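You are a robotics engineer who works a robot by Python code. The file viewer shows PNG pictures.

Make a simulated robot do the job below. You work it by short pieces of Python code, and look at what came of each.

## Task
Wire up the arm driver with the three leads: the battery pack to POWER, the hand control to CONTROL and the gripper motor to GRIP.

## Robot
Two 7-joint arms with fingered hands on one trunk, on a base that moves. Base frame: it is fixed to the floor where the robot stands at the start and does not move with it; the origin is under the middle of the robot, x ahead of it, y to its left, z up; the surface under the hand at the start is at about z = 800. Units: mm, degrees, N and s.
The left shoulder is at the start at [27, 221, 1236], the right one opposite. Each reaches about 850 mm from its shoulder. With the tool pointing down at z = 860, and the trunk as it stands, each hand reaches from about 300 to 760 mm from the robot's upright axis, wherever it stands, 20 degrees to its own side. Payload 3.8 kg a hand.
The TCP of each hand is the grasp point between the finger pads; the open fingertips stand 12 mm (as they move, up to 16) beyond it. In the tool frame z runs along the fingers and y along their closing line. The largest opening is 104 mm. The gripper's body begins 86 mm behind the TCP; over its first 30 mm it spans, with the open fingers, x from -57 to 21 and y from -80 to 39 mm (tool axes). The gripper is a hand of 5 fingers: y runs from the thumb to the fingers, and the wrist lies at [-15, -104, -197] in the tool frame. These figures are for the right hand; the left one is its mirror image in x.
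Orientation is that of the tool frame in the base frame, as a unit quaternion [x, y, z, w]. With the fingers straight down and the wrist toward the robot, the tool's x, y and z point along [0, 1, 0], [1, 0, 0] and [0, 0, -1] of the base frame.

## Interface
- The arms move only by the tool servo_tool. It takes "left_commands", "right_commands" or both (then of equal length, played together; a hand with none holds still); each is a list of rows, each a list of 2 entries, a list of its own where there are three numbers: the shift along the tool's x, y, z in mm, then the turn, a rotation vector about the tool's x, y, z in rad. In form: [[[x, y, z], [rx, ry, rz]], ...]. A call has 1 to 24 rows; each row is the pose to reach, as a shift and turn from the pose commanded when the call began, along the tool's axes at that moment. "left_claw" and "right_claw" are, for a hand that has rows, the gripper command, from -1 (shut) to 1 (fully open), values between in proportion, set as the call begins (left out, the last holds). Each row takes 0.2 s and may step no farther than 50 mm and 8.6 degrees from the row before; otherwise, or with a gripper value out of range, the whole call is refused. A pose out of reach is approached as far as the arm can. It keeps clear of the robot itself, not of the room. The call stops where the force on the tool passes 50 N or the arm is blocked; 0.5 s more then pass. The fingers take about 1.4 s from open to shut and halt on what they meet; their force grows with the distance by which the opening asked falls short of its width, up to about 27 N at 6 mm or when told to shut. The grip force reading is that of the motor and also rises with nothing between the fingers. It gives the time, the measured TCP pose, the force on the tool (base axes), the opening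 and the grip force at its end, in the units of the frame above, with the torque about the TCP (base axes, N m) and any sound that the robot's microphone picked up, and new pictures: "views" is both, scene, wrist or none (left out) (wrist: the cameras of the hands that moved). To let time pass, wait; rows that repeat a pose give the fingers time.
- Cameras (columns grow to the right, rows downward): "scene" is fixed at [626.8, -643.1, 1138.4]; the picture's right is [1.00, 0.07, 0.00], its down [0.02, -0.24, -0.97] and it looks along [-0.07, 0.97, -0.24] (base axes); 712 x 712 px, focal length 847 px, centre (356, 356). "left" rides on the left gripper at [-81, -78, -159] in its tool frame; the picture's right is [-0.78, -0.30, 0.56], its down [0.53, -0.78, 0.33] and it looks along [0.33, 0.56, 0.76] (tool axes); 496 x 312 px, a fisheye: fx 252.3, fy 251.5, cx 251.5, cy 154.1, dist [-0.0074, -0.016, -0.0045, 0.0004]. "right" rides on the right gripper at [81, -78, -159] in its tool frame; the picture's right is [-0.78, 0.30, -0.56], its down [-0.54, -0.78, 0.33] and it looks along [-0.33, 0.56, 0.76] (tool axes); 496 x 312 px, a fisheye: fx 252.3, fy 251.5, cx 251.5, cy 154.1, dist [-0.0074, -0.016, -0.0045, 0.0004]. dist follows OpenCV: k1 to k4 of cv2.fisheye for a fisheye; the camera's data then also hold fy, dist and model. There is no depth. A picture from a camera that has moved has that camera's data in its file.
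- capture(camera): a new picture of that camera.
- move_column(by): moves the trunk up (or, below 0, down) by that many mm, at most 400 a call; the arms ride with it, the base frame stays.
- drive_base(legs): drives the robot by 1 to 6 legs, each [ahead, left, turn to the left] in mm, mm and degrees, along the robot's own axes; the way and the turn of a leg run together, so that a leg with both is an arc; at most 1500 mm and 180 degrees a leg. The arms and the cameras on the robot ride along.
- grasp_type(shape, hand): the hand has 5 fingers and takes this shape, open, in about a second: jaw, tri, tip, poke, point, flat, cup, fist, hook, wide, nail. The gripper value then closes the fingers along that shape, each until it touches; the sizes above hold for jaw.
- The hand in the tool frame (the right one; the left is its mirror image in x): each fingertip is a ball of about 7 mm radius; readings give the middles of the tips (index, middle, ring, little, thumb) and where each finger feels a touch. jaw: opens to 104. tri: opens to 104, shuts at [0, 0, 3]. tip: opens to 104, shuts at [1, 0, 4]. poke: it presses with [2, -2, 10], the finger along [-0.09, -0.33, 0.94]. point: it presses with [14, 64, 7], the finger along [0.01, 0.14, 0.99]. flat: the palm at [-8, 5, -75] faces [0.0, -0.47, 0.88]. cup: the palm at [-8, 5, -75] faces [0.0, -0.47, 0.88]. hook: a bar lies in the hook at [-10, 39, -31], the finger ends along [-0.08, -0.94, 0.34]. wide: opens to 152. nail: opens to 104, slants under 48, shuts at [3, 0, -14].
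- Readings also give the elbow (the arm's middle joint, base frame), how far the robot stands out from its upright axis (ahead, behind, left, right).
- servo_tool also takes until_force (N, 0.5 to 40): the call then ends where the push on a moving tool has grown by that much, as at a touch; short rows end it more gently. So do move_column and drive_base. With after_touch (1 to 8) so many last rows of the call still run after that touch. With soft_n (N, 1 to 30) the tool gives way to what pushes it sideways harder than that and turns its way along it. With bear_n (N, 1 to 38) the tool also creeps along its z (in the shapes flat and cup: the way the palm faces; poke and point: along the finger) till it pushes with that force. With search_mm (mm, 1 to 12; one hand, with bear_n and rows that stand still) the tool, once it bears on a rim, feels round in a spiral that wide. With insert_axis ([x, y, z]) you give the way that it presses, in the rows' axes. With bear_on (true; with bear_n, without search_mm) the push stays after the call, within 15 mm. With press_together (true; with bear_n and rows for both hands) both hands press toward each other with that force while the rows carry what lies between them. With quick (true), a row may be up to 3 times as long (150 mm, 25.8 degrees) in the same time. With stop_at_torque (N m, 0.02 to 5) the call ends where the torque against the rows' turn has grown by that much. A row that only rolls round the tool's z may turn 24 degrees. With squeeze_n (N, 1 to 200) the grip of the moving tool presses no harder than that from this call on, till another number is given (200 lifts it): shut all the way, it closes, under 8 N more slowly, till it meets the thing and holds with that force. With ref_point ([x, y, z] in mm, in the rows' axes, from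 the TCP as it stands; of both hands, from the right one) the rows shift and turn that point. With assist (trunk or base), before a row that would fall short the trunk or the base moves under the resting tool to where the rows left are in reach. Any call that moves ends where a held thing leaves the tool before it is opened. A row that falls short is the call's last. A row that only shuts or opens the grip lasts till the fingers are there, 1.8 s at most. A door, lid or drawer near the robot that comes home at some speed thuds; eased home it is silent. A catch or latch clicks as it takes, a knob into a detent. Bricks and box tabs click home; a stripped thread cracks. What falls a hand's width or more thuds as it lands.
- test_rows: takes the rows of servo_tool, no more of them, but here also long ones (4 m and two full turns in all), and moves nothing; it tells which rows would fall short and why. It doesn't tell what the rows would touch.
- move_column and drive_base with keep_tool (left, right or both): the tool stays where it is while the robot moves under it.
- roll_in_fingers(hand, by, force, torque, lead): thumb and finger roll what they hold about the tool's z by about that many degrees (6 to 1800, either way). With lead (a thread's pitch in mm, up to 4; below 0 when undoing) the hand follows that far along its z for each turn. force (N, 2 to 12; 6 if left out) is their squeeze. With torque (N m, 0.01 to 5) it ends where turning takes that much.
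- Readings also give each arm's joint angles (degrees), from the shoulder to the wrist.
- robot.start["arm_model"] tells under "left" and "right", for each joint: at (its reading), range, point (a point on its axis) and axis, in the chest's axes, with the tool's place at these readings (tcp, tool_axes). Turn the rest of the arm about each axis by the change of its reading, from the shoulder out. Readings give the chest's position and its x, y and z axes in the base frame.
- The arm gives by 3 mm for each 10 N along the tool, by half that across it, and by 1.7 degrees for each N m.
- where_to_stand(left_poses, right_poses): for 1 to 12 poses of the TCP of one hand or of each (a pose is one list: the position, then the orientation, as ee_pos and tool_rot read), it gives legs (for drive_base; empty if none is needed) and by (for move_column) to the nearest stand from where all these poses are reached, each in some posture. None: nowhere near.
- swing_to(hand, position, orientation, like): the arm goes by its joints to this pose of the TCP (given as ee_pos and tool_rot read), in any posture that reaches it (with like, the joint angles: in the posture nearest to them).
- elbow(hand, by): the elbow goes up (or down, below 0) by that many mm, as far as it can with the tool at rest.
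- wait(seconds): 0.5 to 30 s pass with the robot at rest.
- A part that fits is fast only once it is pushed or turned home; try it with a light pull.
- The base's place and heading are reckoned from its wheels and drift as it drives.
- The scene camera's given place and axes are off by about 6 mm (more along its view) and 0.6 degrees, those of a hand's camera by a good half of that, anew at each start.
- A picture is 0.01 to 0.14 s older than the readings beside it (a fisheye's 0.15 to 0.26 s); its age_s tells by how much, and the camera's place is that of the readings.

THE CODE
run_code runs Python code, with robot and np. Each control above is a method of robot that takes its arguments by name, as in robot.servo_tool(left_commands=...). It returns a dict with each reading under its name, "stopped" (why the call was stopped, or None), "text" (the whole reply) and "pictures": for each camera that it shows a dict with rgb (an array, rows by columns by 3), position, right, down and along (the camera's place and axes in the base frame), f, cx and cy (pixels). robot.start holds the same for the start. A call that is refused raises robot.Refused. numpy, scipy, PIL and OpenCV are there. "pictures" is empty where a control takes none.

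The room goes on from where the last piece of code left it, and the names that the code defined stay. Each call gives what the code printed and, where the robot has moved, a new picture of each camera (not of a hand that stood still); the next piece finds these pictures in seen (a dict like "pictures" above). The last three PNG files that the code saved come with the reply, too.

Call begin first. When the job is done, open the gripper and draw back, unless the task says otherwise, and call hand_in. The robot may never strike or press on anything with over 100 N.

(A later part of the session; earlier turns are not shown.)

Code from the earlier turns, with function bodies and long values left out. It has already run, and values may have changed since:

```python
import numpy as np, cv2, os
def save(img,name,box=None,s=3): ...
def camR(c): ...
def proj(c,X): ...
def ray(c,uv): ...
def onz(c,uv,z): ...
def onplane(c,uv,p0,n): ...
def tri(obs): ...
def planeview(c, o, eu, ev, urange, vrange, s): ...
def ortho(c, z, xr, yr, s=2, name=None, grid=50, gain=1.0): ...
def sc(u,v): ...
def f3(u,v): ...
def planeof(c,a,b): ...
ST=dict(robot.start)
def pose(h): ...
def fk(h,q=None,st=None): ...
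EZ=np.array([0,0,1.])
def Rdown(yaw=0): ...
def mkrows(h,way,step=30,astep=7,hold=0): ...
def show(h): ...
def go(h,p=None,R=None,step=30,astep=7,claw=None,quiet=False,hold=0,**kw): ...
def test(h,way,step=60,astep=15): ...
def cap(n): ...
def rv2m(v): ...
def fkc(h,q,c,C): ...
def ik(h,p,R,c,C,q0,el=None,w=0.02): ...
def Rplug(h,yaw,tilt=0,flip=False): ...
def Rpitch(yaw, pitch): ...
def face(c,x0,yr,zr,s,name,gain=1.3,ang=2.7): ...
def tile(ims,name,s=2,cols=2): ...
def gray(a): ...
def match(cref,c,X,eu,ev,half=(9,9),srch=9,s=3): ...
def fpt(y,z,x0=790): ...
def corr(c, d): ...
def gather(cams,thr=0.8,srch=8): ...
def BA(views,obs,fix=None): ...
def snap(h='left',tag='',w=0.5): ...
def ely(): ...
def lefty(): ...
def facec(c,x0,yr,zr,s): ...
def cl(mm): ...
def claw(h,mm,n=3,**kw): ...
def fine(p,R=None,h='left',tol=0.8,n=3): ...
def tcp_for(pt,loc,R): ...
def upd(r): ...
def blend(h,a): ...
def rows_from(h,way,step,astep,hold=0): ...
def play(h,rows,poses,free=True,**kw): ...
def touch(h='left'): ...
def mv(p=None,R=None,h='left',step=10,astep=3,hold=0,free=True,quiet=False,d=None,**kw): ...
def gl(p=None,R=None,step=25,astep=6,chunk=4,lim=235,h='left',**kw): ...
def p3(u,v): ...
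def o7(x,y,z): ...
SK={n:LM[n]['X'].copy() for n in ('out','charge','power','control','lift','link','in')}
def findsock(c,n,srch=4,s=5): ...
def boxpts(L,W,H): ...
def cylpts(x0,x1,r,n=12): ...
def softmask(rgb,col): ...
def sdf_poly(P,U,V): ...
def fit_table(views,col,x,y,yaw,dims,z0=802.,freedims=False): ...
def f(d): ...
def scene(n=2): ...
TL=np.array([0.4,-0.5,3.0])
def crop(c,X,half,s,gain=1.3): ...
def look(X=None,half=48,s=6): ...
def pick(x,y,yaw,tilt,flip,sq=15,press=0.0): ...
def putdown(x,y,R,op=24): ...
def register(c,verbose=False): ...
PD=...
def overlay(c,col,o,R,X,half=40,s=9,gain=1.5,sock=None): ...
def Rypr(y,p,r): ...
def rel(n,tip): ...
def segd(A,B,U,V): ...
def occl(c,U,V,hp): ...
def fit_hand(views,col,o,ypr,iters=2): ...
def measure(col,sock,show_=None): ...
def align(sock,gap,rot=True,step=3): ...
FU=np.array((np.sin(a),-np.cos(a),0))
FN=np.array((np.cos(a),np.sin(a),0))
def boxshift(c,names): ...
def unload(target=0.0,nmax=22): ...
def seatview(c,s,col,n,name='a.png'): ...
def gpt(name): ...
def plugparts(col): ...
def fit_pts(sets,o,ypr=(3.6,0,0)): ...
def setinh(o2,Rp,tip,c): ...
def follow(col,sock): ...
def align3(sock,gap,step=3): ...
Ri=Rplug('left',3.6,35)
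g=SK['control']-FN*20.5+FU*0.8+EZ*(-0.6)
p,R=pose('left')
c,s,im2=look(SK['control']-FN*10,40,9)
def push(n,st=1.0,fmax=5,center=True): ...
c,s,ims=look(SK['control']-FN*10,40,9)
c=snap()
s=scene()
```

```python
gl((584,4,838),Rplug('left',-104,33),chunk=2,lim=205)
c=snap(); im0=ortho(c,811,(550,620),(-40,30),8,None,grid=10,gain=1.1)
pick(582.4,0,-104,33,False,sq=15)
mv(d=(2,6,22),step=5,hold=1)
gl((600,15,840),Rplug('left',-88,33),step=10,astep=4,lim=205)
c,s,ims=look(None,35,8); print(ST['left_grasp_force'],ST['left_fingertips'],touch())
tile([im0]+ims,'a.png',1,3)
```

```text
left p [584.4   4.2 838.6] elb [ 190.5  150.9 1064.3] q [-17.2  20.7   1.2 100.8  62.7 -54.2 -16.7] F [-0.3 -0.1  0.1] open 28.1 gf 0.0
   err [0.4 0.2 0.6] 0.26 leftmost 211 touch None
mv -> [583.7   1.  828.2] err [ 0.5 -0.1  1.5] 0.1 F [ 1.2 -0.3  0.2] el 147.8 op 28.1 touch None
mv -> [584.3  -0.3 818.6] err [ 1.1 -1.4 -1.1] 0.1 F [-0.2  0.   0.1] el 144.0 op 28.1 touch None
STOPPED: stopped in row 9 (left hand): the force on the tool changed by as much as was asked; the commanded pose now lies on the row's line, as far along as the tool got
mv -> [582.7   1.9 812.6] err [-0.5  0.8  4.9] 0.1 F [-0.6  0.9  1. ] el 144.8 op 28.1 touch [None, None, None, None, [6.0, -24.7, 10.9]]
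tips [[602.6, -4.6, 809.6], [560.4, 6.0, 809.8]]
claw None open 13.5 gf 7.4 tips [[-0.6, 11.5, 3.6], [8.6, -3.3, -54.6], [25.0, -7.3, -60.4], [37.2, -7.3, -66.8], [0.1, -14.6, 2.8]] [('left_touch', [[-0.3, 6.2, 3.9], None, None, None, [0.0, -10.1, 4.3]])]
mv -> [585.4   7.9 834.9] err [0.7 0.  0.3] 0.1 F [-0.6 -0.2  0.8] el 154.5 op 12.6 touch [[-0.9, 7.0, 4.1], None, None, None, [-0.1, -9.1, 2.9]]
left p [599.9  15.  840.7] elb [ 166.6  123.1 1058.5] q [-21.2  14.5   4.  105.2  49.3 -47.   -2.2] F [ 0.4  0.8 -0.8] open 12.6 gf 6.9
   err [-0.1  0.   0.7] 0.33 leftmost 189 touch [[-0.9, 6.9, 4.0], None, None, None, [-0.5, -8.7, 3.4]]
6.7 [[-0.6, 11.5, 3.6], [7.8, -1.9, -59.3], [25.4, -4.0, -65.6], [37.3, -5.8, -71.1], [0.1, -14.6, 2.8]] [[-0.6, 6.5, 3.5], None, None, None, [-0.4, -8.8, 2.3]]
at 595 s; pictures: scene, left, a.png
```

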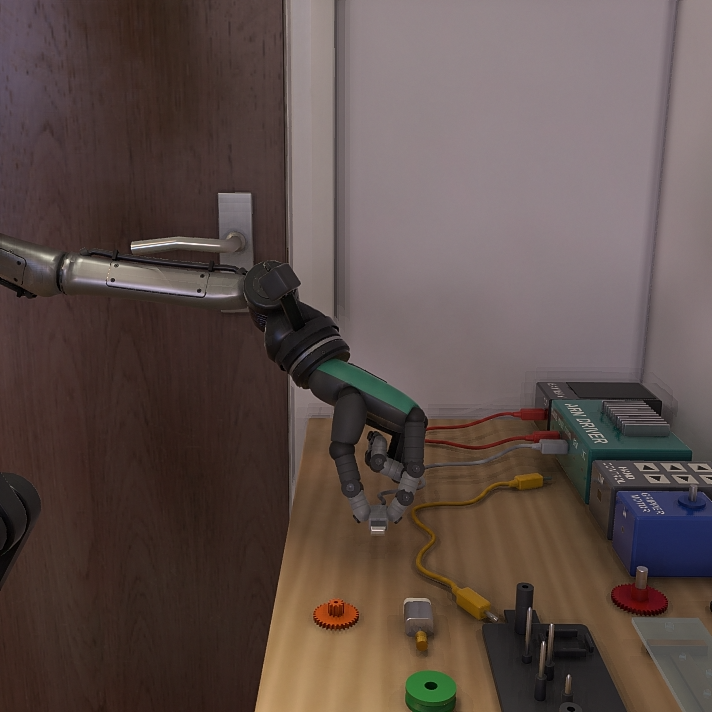

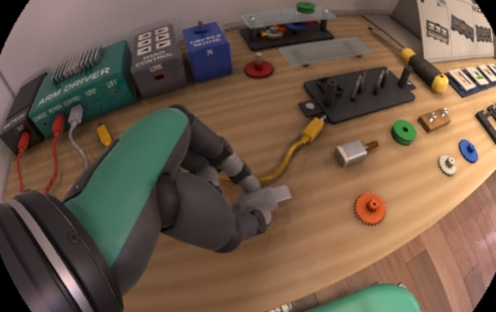

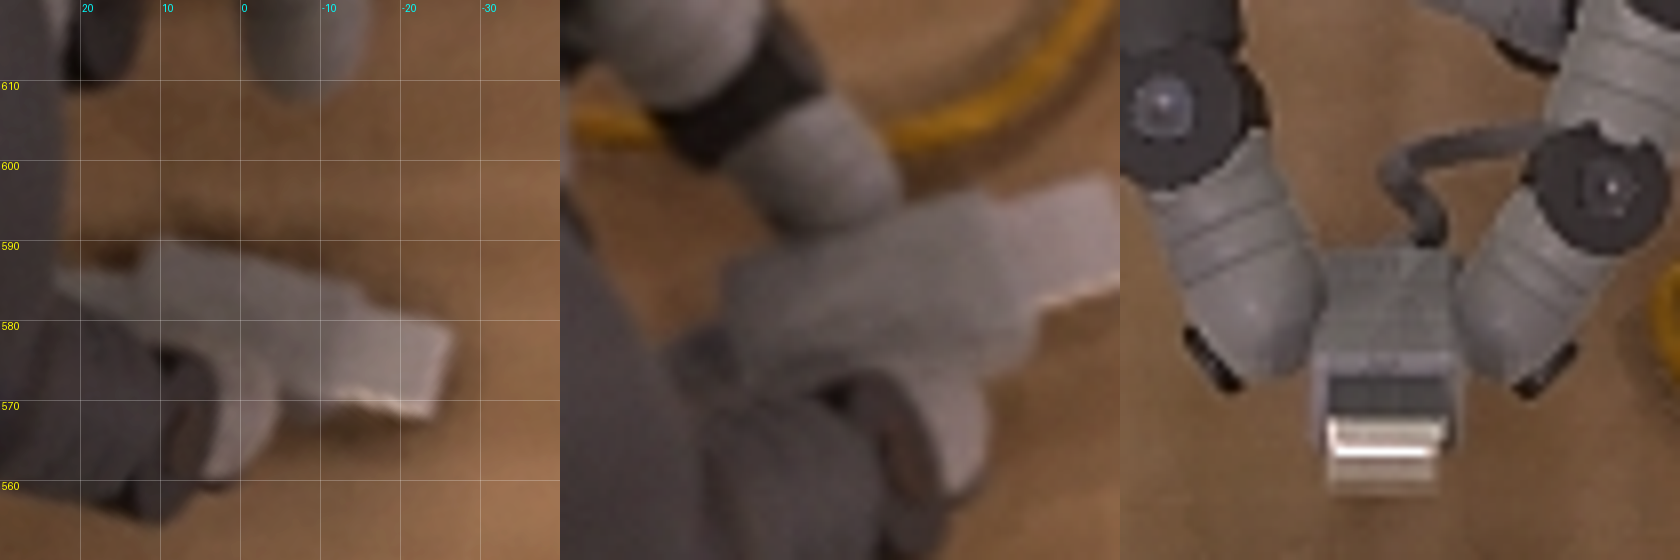

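```python
gl((660,35,850),Rplug('left',-50,33),step=12,astep=5,lim=215)
gl((720,68,848),Rplug('left',-15,33),step=12,astep=5,lim=215)
Ri=Rplug('left',3.6,33)
gl(tcp_for(SK['link']-FN*38,[0,0,8],Ri),Ri,step=10,astep=4,lim=215)
mv(hold=2)
c=register(snap(),True); s=scene(4); p,R=pose('left'); print(ST['left_fingertips'],ST['left_grasp_force'])
o=p+R.apply([0,-1,8]); Rp=Rypr(3.6,0,0)
ims=[overlay(k,'g',o,Rp,o+[10,0,0],sock='link',gain=1.7) for k in (c,s)]; tile(ims,'a.png',1); print(o,[i.info for i in ims])
tile([crop(k,o+[10,0,0],40,9,1.7) for k in (c,s)],'b.png',1)
```

```text
left p [658.   34.2 850.6] elb [ 176.6   61.5 1048.9] q [-18.9   2.2   0.4 107.4  -2.6 -40.5  53.9] F [ 0.2  0.7 -0.7] open 11.5 gf 6.5
   err [-2.  -0.8  0.6] 0.4 leftmost 189 touch [[-1.1, 6.3, 3.7], None, None, None, [-1.2, -9.1, 3.3]]
left p [722.   66.8 847.8] elb [ 249.4   21.9 1038.7] q [ -4.   -4.5  -4.4  93.1 -42.3 -56.5 102.5] F [0.3 0.4 0.1] open 11.0 gf 6.8
   err [ 2.  -1.2 -0.2] 0.19 leftmost 189 touch [[-1.0, 6.6, 3.8], None, None, None, [-1.1, -9.4, 2.7]]
left p [755.   80.9 835.9] elb [ 320.4   20.3 1050.1] q [ 10.   -4.2  -8.3  75.  -49.7 -69.2 125. ] F [ 0.9  0.3 -0.1] open 11.0 gf 6.8
   err [ 0.2 -0.6 -0.5] 0.4 leftmost 189 touch [[-0.6, 6.9, 3.8], None, None, None, [-1.0, -9.0, 2.7]]
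mv -> [754.5  80.9 836.2] err [-0.3 -0.4 -0.1] 0.4 F [ 0.  -0.1  0. ] el 19.4 op 11.0 touch [[-1.6, 6.6, 3.3], None, None, None, [-1.0, -9.1, 3.4]]
reg ['b1', 'b2', 'b3', 'b4', 'b5', 'b6', 'hand', 'arm', 'dri', 'ver', 'gm'] [ 0.5 -0.5  0.7] res 0.125
[[-0.7, 12.0, 4.1], [7.8, -1.9, -59.3], [25.4, -4.0, -65.6], [37.3, -5.8, -71.1], [-1.0, -15.6, 3.5]] 7.3
[759.   80.2 829.5] [{'o': (229, 159, 9)}, {'o': (528, 455, 9)}]
at 604 s; pictures: scene, left, a.png, b.png
```

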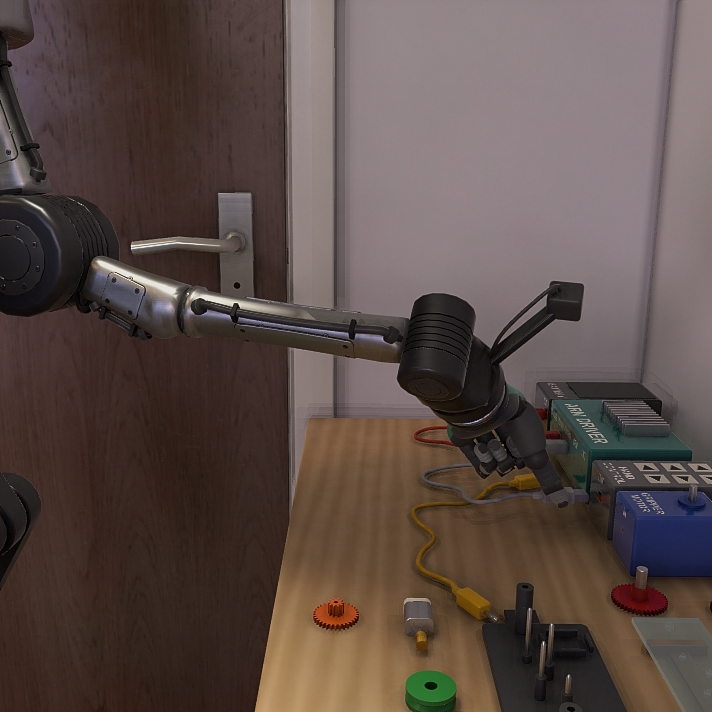

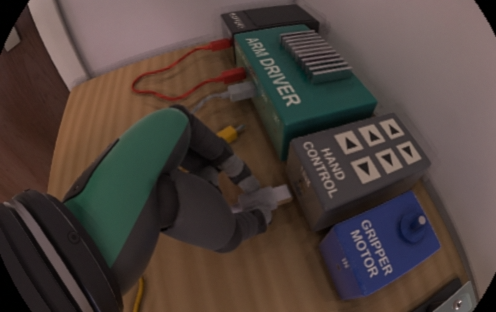

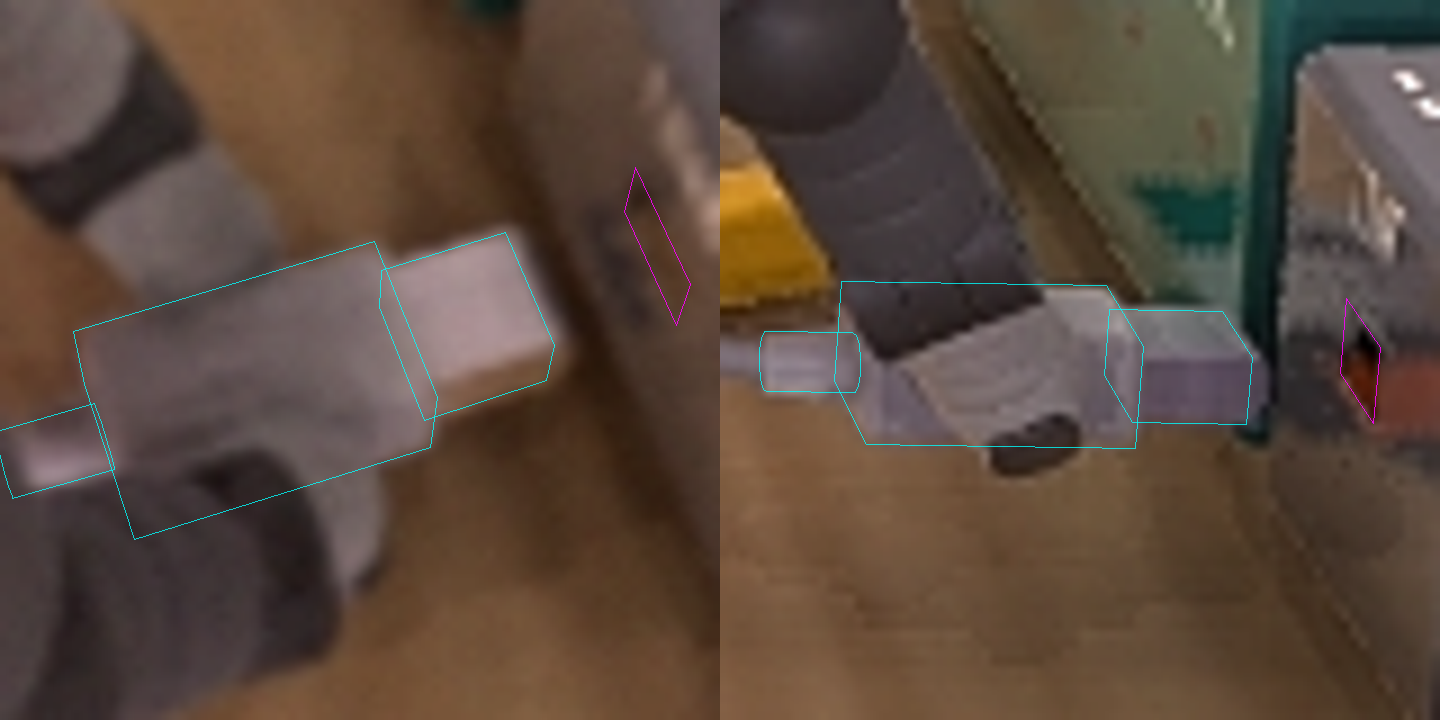

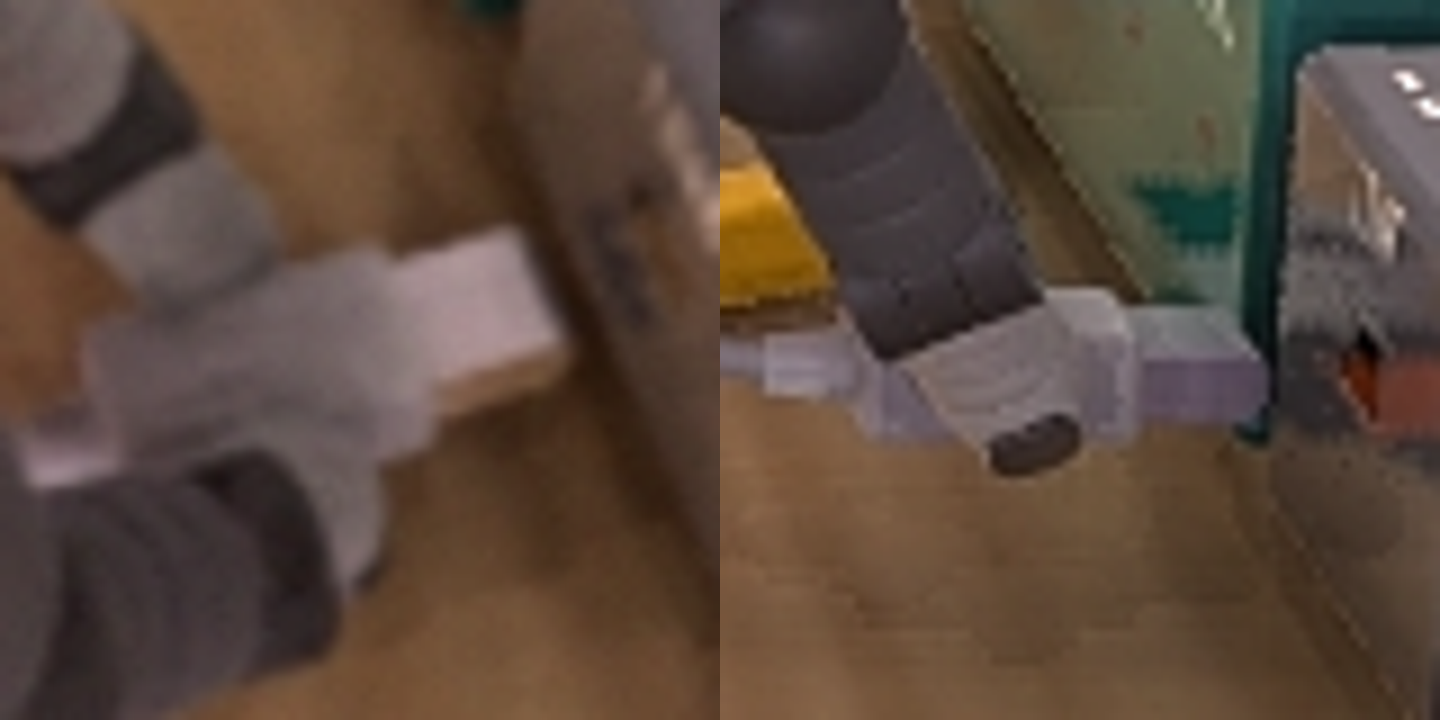

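```python
PD['g'].update(L=26.4,tip=12.8)
o2,Rp,tip=fit_pts([(c,(229,159,9),0,dict(Tflt=(515,224),Tfrt=(568,343),Tbrt=(440,378),Tblt=(393,262),Bflt=(378,243),Bblt=(80,330))),
 (s,(528,455,9),720,dict(Tflt=(1232,305),Tfrt=(1265,360),Tfrb=(1260,420),Bfrb=(1135,442),Bbrb=(866,442),Bflt=(1105,286),Bfrt=(1137,345),Sbcc=(765,363)))],o)
print(rel('link',tip)); setinh(o2,Rp,tip,c)
align3('link',6); c,s,ims=follow('g','link')
align3('link',3); c,s,ims=follow('g','link')
tile(ims,'a.png',1)
```

```text
centre [759.3  80.4 829.6] ypr [3.3 0.5 0.5] tip [785.3  81.9 829.8] res [0.4, 0.2, -0.0, -0.3, -1.5, 0.8, -1.3, 0.7, -0.4, -0.4, -0.1, -0.4, 0.3, 0.3, -0.1, -0.6, -0.1, 0.1, 0.0, 0.4, 0.7, 0.3, 0.1, -0.4, 0.6, -0.0, 0.6, -0.2]
[-11.9  -1.5   0.1]
mv -> [761.1  82.3 835.5] err [ 0.5 -0.7 -1. ] 0.2 F [ 0.1  0.2 -0.2] el 38.6 op 11.0 touch [[-1.1, 6.7, 4.4], None, None, None, [-1.1, -9.0, 2.5]]
   follow: rel [-6.6 -0.  -0.1] ypr [ 3.7  0.  -0.1] gf 7.3 [-0.7, 12.0, 4.1]
[(230, 159, 9), (534, 455, 9)]
mv -> [764.   83.3 835.6] err [-0.2  0.  -1. ] 0.2 F [ 0.1 -0.1 -0.2] el 50.2 op 11.0 touch [[-1.5, 6.8, 3.9], None, None, None, [-1.6, -7.8, 2.6]]
   follow: rel [-2.6  0.1  0.4] ypr [ 3.7  0.  -0. ] gf 6.4 [-0.7, 12.0, 4.1]
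[(230, 159, 9), (538, 454, 9)]
at 608 s; pictures: scene, left, a.png
```

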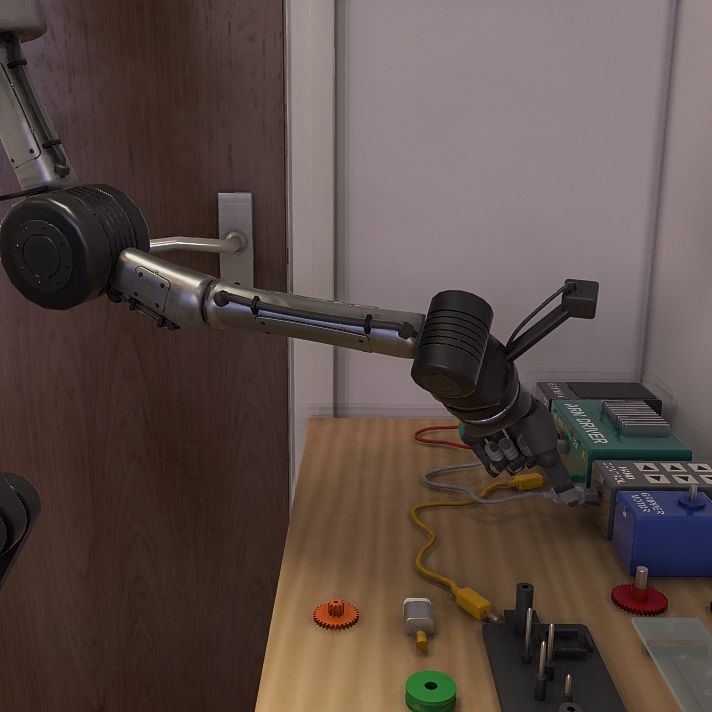

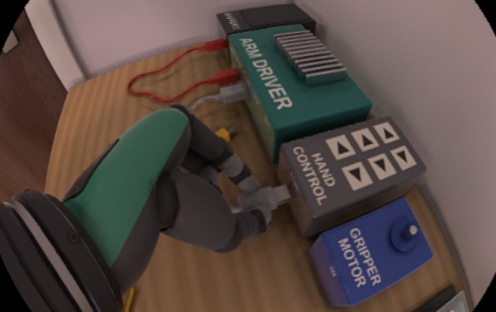

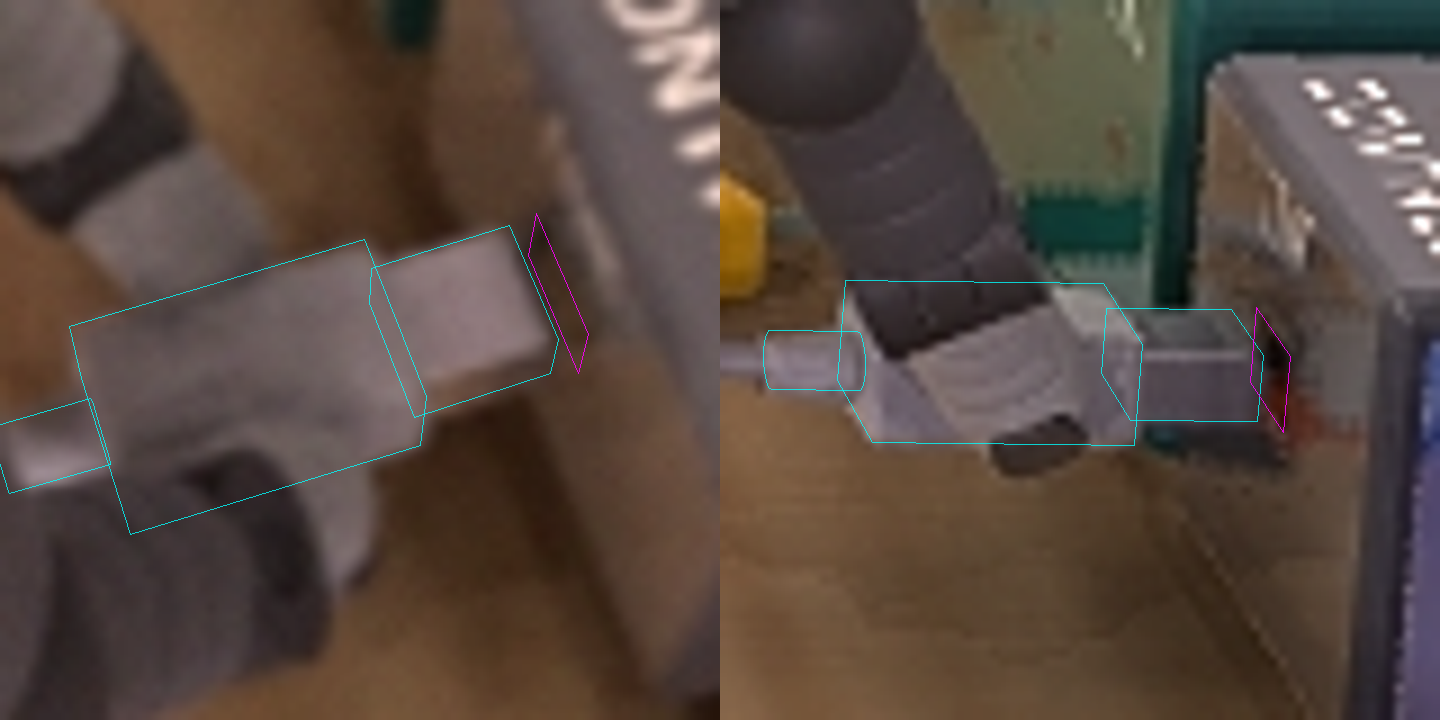

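```python
import inspect
print(pose('left'))
```

```text
(array([764.1,  83.2, 835.7]), Rotation.from_matrix(array([[-0.8, -0.1,  0.5],
                            [-0.1,  1. ,  0. ],
                            [-0.5, -0. , -0.8]])))
at 608 s; pictures: none, as the robot has not moved
```

```python
push(9,1.0,5)
c=snap(); s=scene(3)
tile([crop(c,proj(c,SK['link']-FN*10),70,5) if False else None] if False else [],'x.png') if False else None
```

```text
+1.0 pos [764.2  83.3 836.1] F(along,left,up) [-0.1 -0.4 -0.2] gf 6.8 [[-0.7, 6.8, 4.5], None, None, None, [-1.1, -9.0, 3.3]]
 +2.0 pos [765.1  84.1 836.5] F(along,left,up) [-0.4  0.1 -0. ] gf 7.1 [[-1.4, 7.4, 4.2], None, None, None, [-1.0, -9.1, 2.7]]
 +3.0 pos [767.5  82.  836.8] F(along,left,up) [-0.4  0.  -0.3] gf 6.2 [[-0.6, 7.6, 3.9], None, None, None, [1.0, -8.3, 3.2]]
 +4.0 pos [768.3  83.8 837. ] F(along,left,up) [-0.   0.1 -0.2] gf 7.2 [[-0.8, 7.4, 3.7], None, None, None, [-0.3, -8.8, 2.6]]
 +5.0 pos [769.8  83.5 836. ] F(along,left,up) [-1.1  0.5  0. ] gf 6.6 [[-1.2, 6.3, 3.7], None, None, None, [-1.0, -9.3, 3.1]]
 +6.0 pos [769.8  83.4 836. ] F(along,left,up) [-1.1  1.1 -0.2] gf 6.8 [[-0.8, 6.9, 3.9], None, None, None, [-0.1, -9.5, 2.7]]
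 +7.0 pos [770.3  83.4 836. ] F(along,left,up) [-2.   0.5  0.3] gf 6.9 [[-1.2, 7.1, 3.1], None, None, None, [-1.0, -9.3, 2.8]]
 +8.0 pos [770.7  83.  837.3] F(along,left,up) [-1.8  0.4  0.1] gf 7.1 [[-0.8, 7.0, 3.7], None, None, None, [-1.0, -9.0, 3.2]]
 +9.0 pos [772.   83.1 837.7] F(along,left,up) [-2.3  0.3  0.1] gf 13.2 [[-1.1, 7.3, 3.7], None, None, None, [0.3, -8.9, 3.3]]
at 619 s; pictures: scene, left
```

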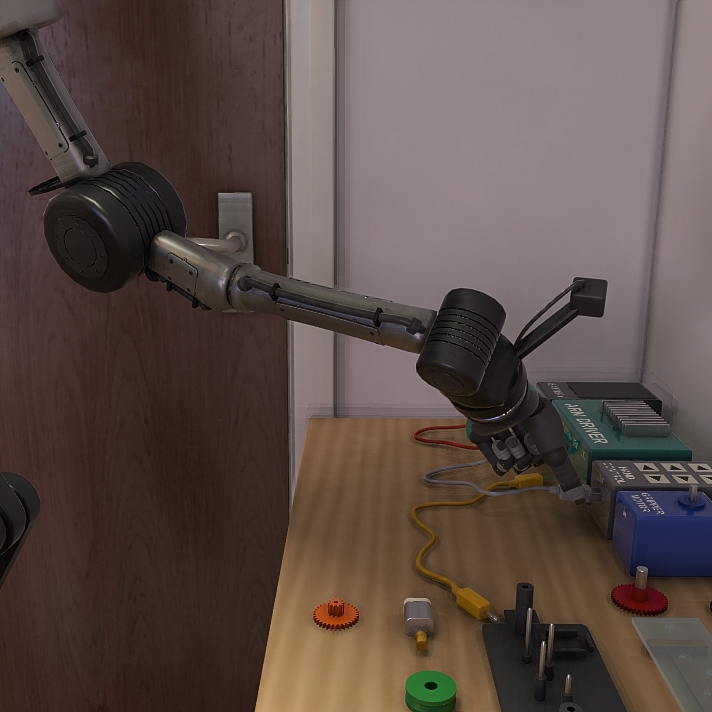

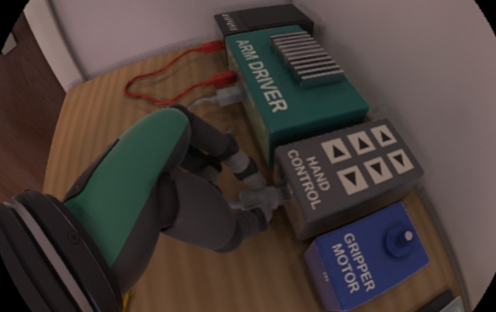

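```python
c,s,ims=look(SK['link']-FN*10,48,8)
tile(ims,'a.png',1)
print(ST['left_fingertips'],ST['left_opening'],ST['left_grasp_force'])
p,R=pose('left'); print((p+R.apply(np.array(ST['left_fingertips'])[[0,4]])).round(1), [rel('link',x) for x in p+R.apply(np.array(ST['left_fingertips'])[[0,4]])])
print(TL)
```

```text
[[-1.5, 10.4, 4.2], [7.8, -1.9, -59.3], [25.4, -4.0, -65.6], [37.3, -5.8, -71.1], [-0.1, -14.2, 2.7]] 11.3 12.6
[[775.7  95.6 834.9]
 [775.4  70.9 835.6]] [array([-20.5,  12.8,   5.1]), array([-22.4, -11.8,   5.9])]
[ 0.4 -0.5  3. ]
at 620 s; pictures: scene, a.png
```

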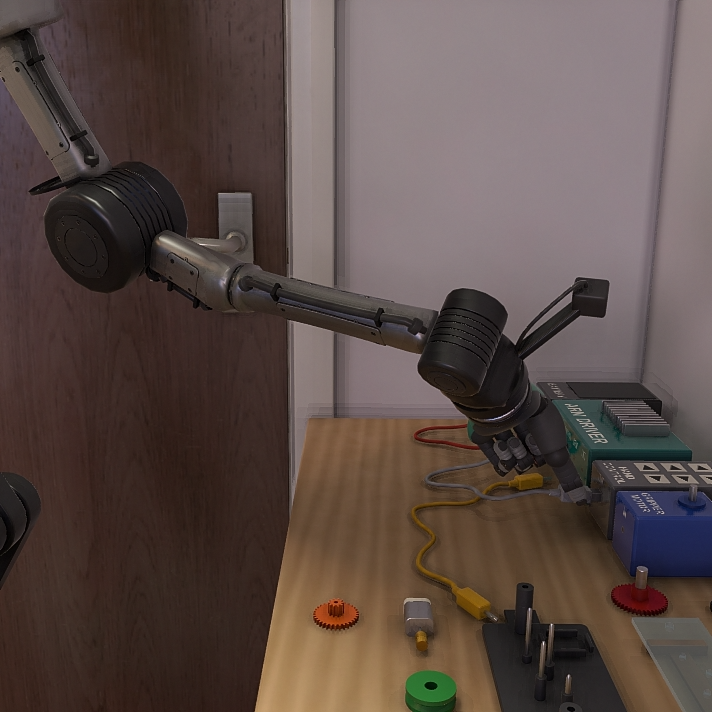

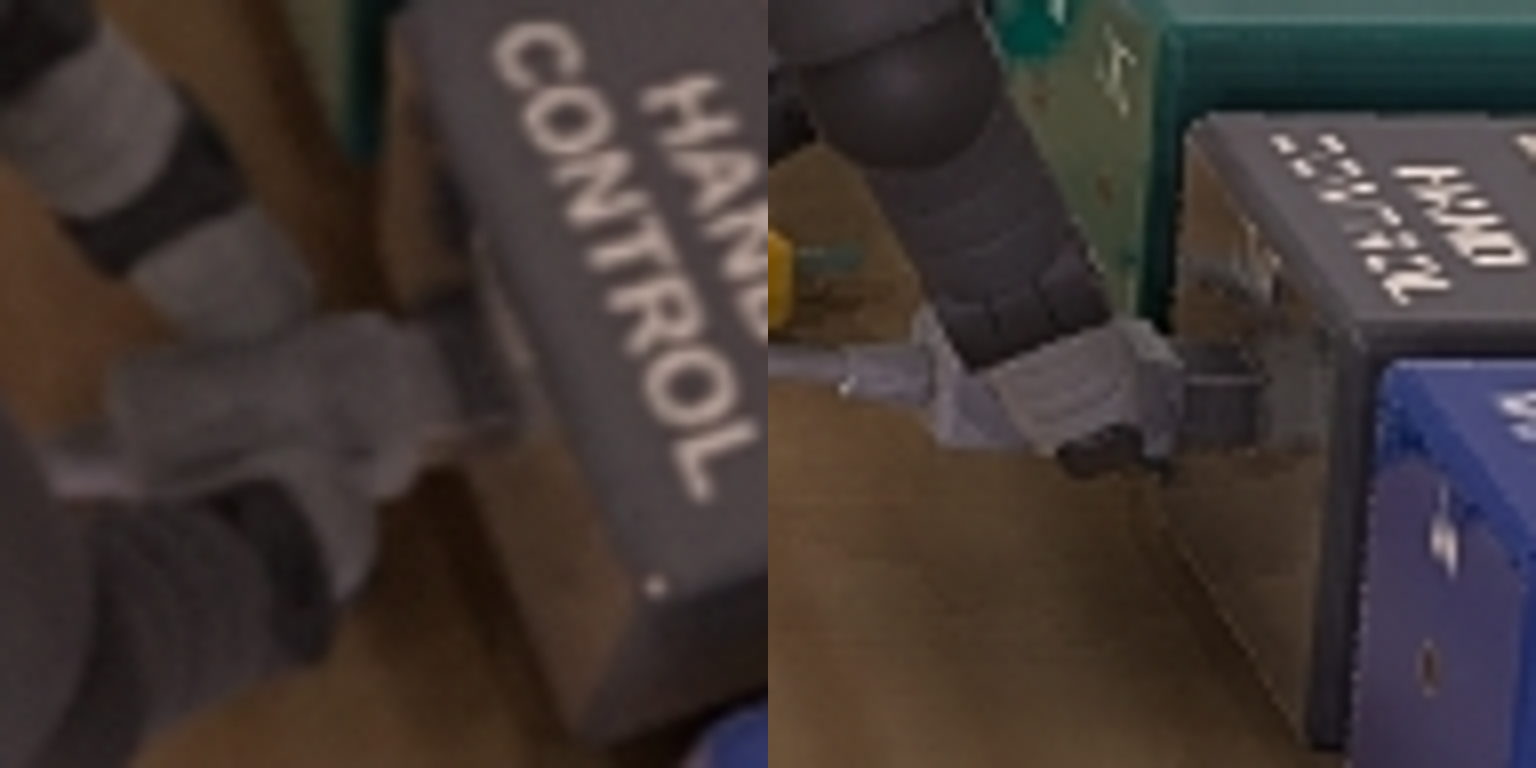

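```python
push(7,1.0,6.5)
c,s,ims=look(SK['link']-FN*10,48,8)
tile(ims,'a.png',1)
p,R=pose('left'); print([rel('link',x) for x in p+R.apply(np.array(ST['left_fingertips'])[[0,4]])],ST['left_opening'])
```

```text
+1.0 pos [772.8  83.6 837.1] F(along,left,up) [-3.3  0.3  0.8] gf 15.2 [[-3.3, 7.0, 4.0], None, None, None, [-1.8, -9.8, 2.4]]
 +2.0 pos [775.3  83.5 836.8] F(along,left,up) [-3.5  0.6  0.2] gf 14.8 [[-4.1, 7.8, 3.2], None, None, None, [-2.4, -8.9, 3.1]]
 +3.0 pos [775.5  83.5 836.4] F(along,left,up) [-5.7  0.5  0.4] gf 15.2 [[-4.6, 6.4, 4.0], None, None, None, [-2.8, -9.6, 2.9]]
 +4.0 pos [774.5  84.1 836.4] F(along,left,up) [-6.2 -0.2  0.5] gf 14.8 [[-4.4, 6.6, 4.1], None, None, None, [-3.6, -9.7, 2.8]]
 +5.0 pos [774.9  84.1 836.8] F(along,left,up) [-7.7 -0.  -0.2] gf 14.8 [[-4.3, 6.1, 3.8], None, None, None, [-2.5, -9.0, 3.0]]
[array([-16.9,  12.1,   6.2]), array([-17.8, -12.2,   6.9])] 12.0
at 626 s; pictures: scene, a.png
```

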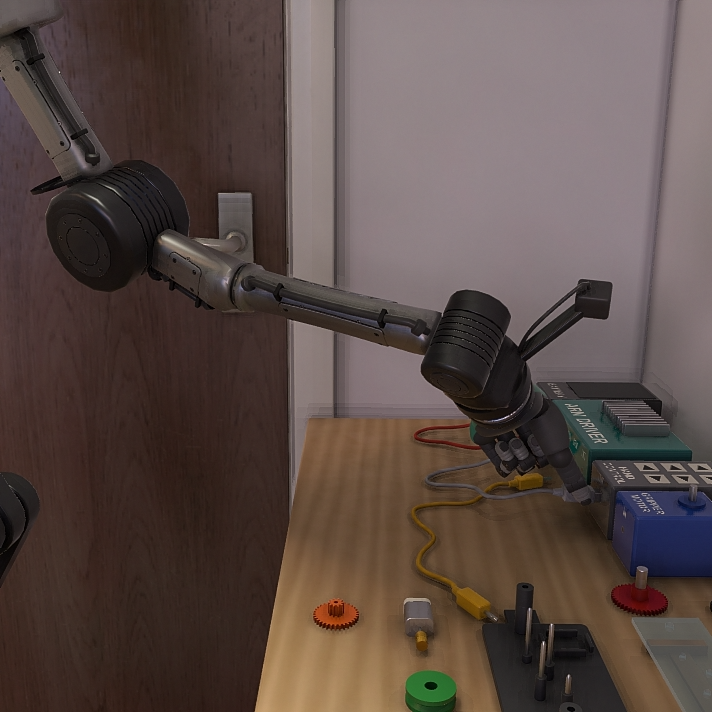

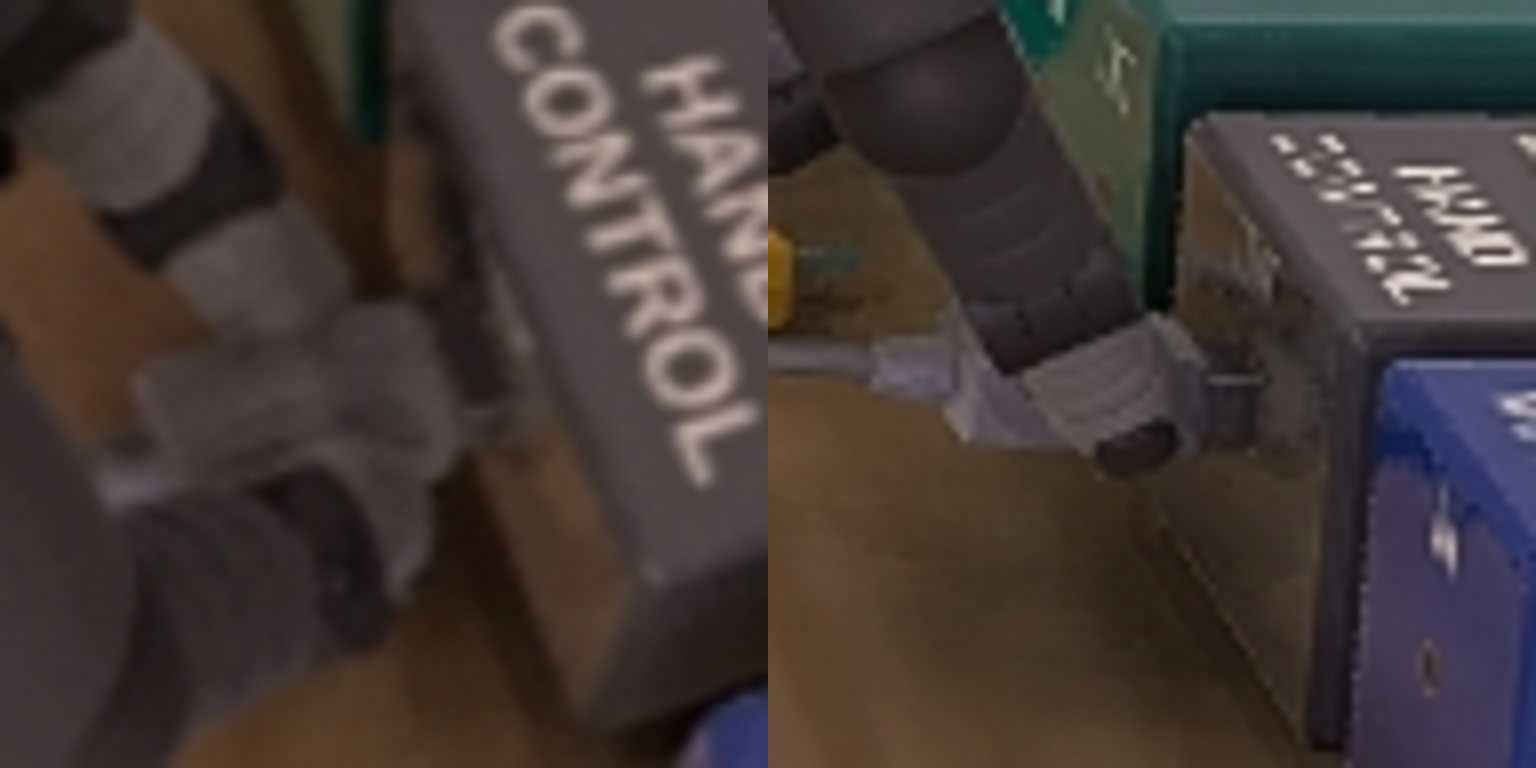

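```python
unload(-1.0)
claw('left',15); claw('left',22); blend('left',0.5)
c,s,ims=look(SK['link']-FN*10,48,8)
g=SK['link']-FN*25-EZ*0.6
Rg=Rplug('left',3.6,35)
mv(tcp_for(g,TL,Rg),Rg,step=2,astep=1,hold=2,until_force=3)
c,s,ims2=look(SK['link']-FN*10,48,8)
tile(ims+ims2,'a.png',1,2)
p,R=pose('left'); print([rel('link',x) for x in p+R.apply(np.array(ST['left_fingertips'])[[0,4]])],ST['left_opening'])
```

```text
-1 [774.8  84.1 836.5] [-6.7  0.4  0.7]
 -2 [774.6  84.  836.6] [-5.4 -0.3 -0.9]
 -3 [774.3  83.6 836.6] [-3.1  1.  -1.2]
 -4 [774.1  83.7 836.5] [-2.6  0.2 -1.4]
 -5 [773.4  84.1 835.2] [-0.6 -0.1 -1.3]
claw 15 open 14.4 gf 0.0 tips [[-4.4, 12.4, 3.2], [7.8, -1.9, -59.3], [25.4, -4.0, -65.6], [36.9, -5.2, -70.9], [-4.5, -17.4, 3.2]] [('left_touch', [[-3.4, 6.5, 4.6], None, None, None, [-4.0, -10.1, 2.8]])]
claw 22 open 22.0 gf 0.1 tips [[-0.2, 17.8, 3.0], [7.8, -2.8, -48.8], [24.9, -6.7, -56.4], [36.9, -6.9, -63.7], [0.0, -18.9, 3.2]] []
mv -> [769.   82.7 831.9] err [-1.7 -0.3  0.1] 0.3 F [-0.2  0.2  0. ] el 87.8 op 22.3 touch None
[array([-26.1,  18.3,   0.1]), array([-26.1, -18.4,  -0.3])] 22.3
at 636 s; pictures: scene, left, a.png
```

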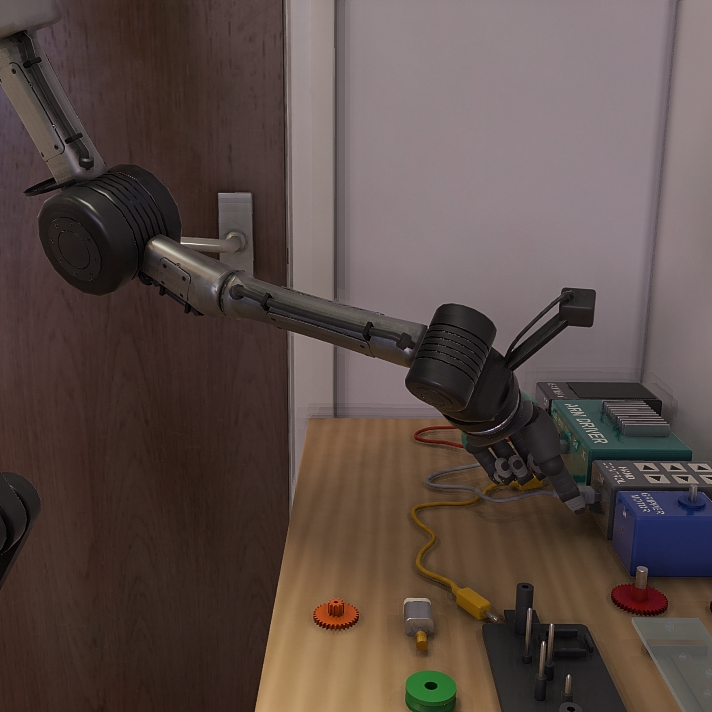

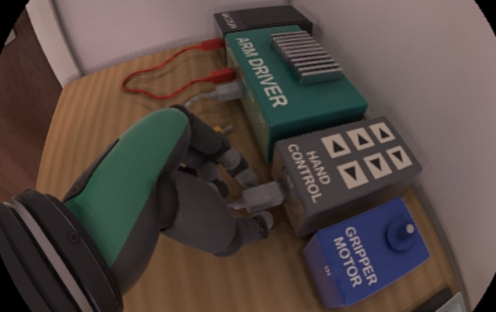

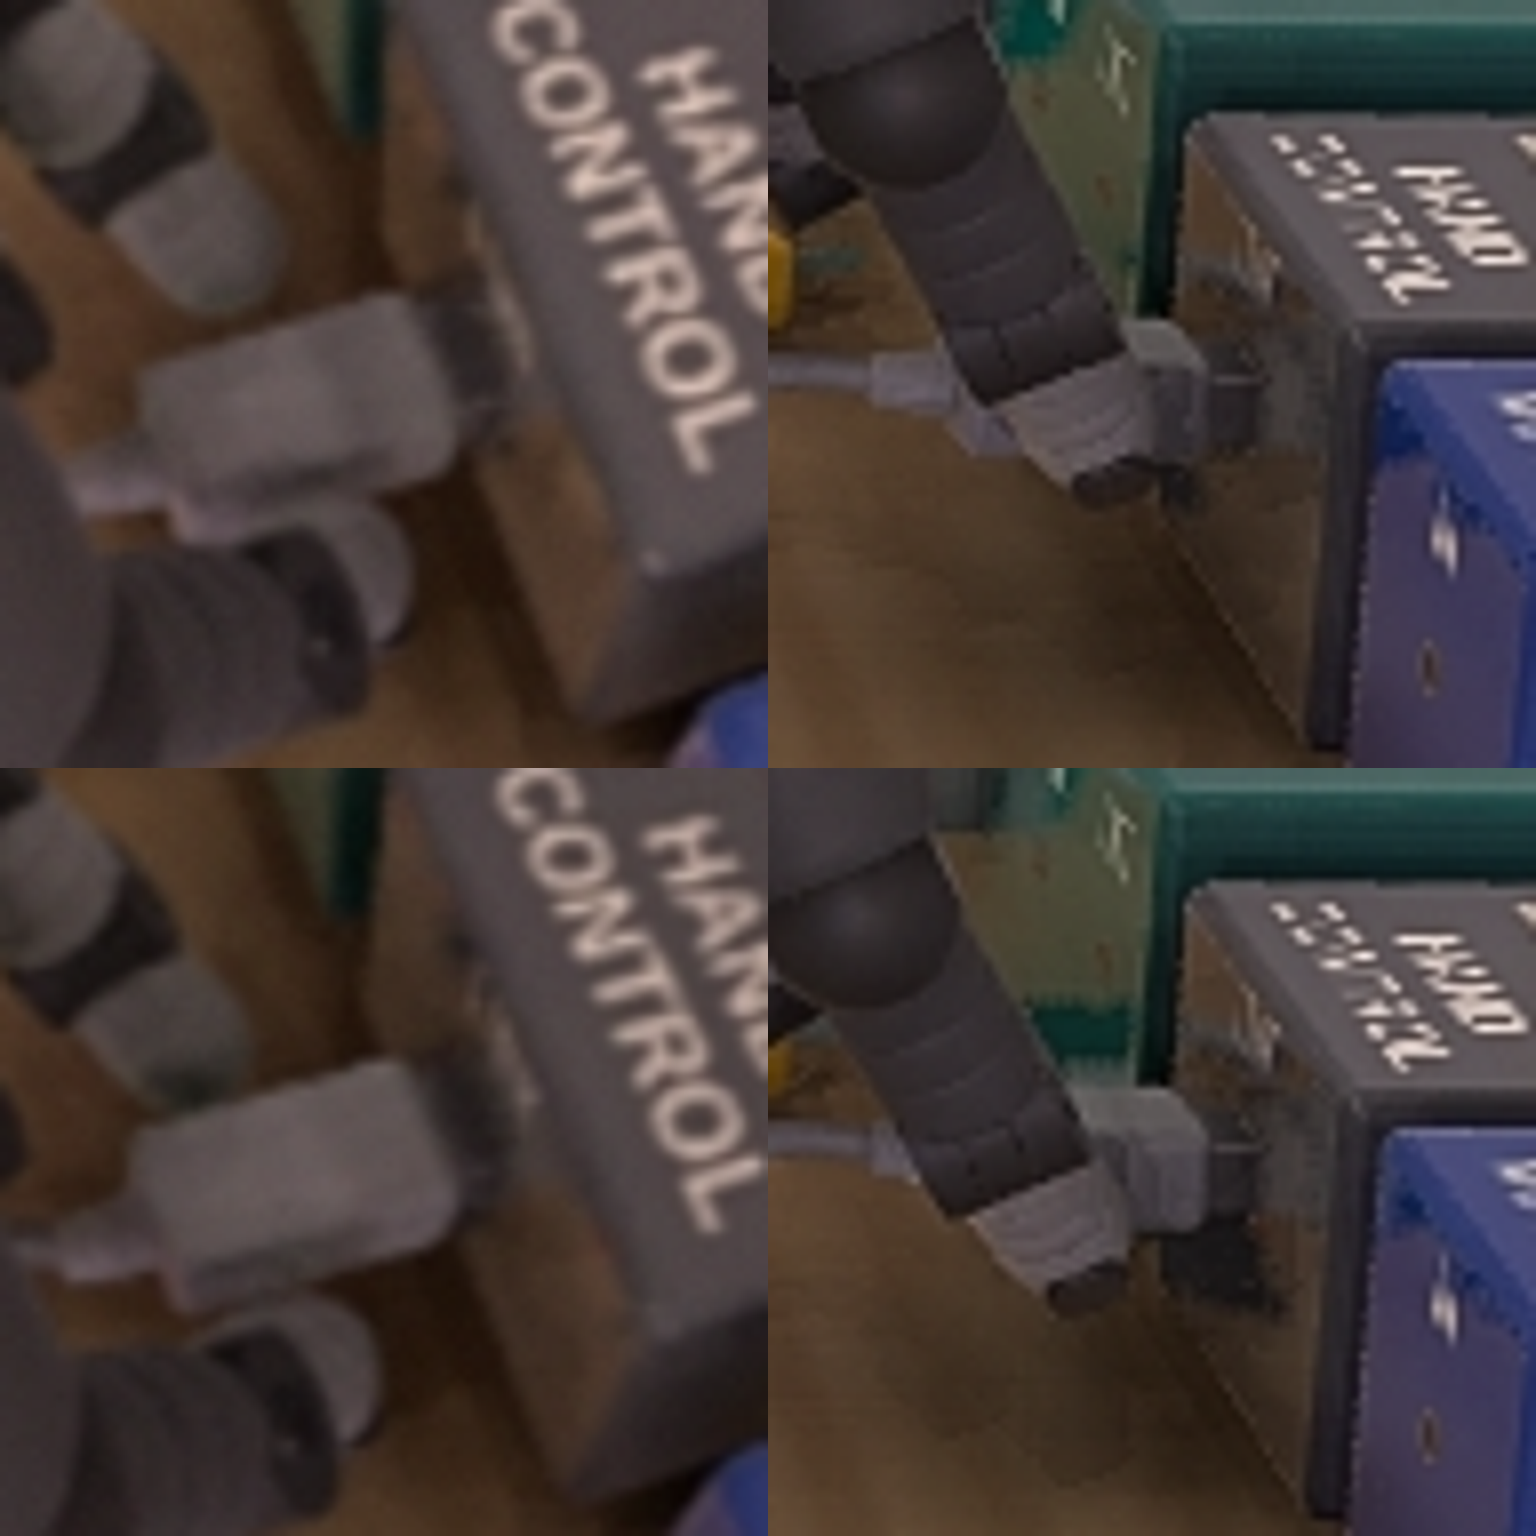

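```python
claw('left',None,n=4,squeeze_n=27)
push(16,1.0,16)
c,s,ims=look(SK['link']-FN*10,48,8)
tile(ims,'a.png',1)
p,R=pose('left'); print([rel('link',x) for x in p+R.apply(np.array(ST['left_fingertips'])[[0,4]])],ST['left_opening'])
```

```text
claw None open 10.6 gf 26.9 tips [[-1.1, 11.1, 3.3], [8.1, -3.5, -56.5], [24.7, -7.1, -63.1], [35.0, -7.1, -69.1], [0.1, -13.3, 1.4]] [('left_touch', [[-0.9, 7.1, 4.5], None, None, None, [-0.1, -8.1, 2.4]])]
 +1.0 pos [770.6  83.  832.6] F(along,left,up) [-2.1  0.5  0.4] gf 27.2 [[0.0, 7.8, 4.3], None, None, None, [-0.2, -7.5, 0.9]]
 +2.0 pos [771.1  83.3 832.4] F(along,left,up) [-4.3  1.  -0.6] gf 27.3 [[-1.2, 7.6, 4.5], None, None, None, [1.0, -7.8, 2.0]]
 +3.0 pos [770.8  82.4 832.7] F(along,left,up) [-5.   1.2  0.3] gf 27.3 [[-0.8, 7.7, 4.8], None, None, None, [0.6, -8.3, 2.0]]
 +4.0 pos [770.8  82.7 830.2] F(along,left,up) [-6.3  1.4 -0.3] gf 26.5 [[-0.8, 7.8, 4.1], None, None, None, [-0.1, -8.2, 2.1]]
 +5.0 pos [771.   82.9 830.7] F(along,left,up) [-7.   0.8 -0.1] gf 26.9 [[-1.5, 7.8, 3.8], None, None, None, [-0.2, -7.9, 2.3]]
 +6.0 pos [772.9  83.3 832.5] F(along,left,up) [-7.5  1.2 -0.1] gf 27.2 [[-1.0, 7.9, 3.8], None, None, None, [-0.3, -8.2, 2.9]]
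 +7.0 pos [773.2  83.6 832.7] F(along,left,up) [-8.8  1.   0.2] gf 26.9 [[-0.8, 7.2, 4.1], None, None, None, [-0.2, -7.9, 2.5]]
 +8.0 pos [774.7  84.7 831.7] F(along,left,up) [-10.2   1.1   0.2] gf 27.1 [[-1.8, 8.3, 3.9], None, None, None, [1.0, -7.7, 2.1]]
 +9.0 pos [774.8  84.8 831.7] F(along,left,up) [-10.5   1.   -0.2] gf 26.9 [[-1.2, 7.9, 3.9], None, None, None, [0.2, -8.0, 3.1]]
  >> heard: snap
 +10.0 pos [776.9  82.6 832.3] F(along,left,up) [-8.4  1.   0. ] gf 27.3 [[-1.0, 8.4, 4.8], None, None, None, [-0.1, -8.3, 1.6]]
 +11.0 pos [777.3  82.7 831.9] F(along,left,up) [-10.6  -0.2   0.2] gf 27.6 [[-1.4, 7.8, 4.2], None, None, None, [0.2, -7.6, 1.4]]
 +12.0 pos [778.4  83.1 830.2] F(along,left,up) [-11.3  -0.2  -0. ] gf 27.1 [[-0.7, 7.9, 4.9], None, None, None, [0.3, -8.7, 2.4]]
 +13.0 pos [778.7  83.2 830. ] F(along,left,up) [-13.2  -0.7   0.2] gf 27.1 [[-1.5, 7.9, 3.5], None, None, None, [-0.7, -7.6, 2.2]]
 +14.0 pos [778.8  84.4 830.1] F(along,left,up) [-14.7  -0.6   0.1] gf 26.8 [[-0.8, 7.2, 3.3], None, None, None, [0.7, -8.2, 2.1]]
 +15.0 pos [778.9  84.4 830.3] F(along,left,up) [-15.5  -0.    0.3] gf 26.6 [[-0.2, 7.4, 3.7], None, None, None, [-0.2, -8.1, 2.4]]
 +16.0 pos [778.8  83.6 830.8] F(along,left,up) [-16.1  -0.3   0.4] gf 27.0 [[-1.2, 7.8, 4.4], None, None, None, [2.3, -8.1, 1.9]]
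[array([-15.5,  11.8,  -1. ]), array([-18.1, -12.9,  -1.7])] 10.4
at 657 s; pictures: scene, left, a.png
```

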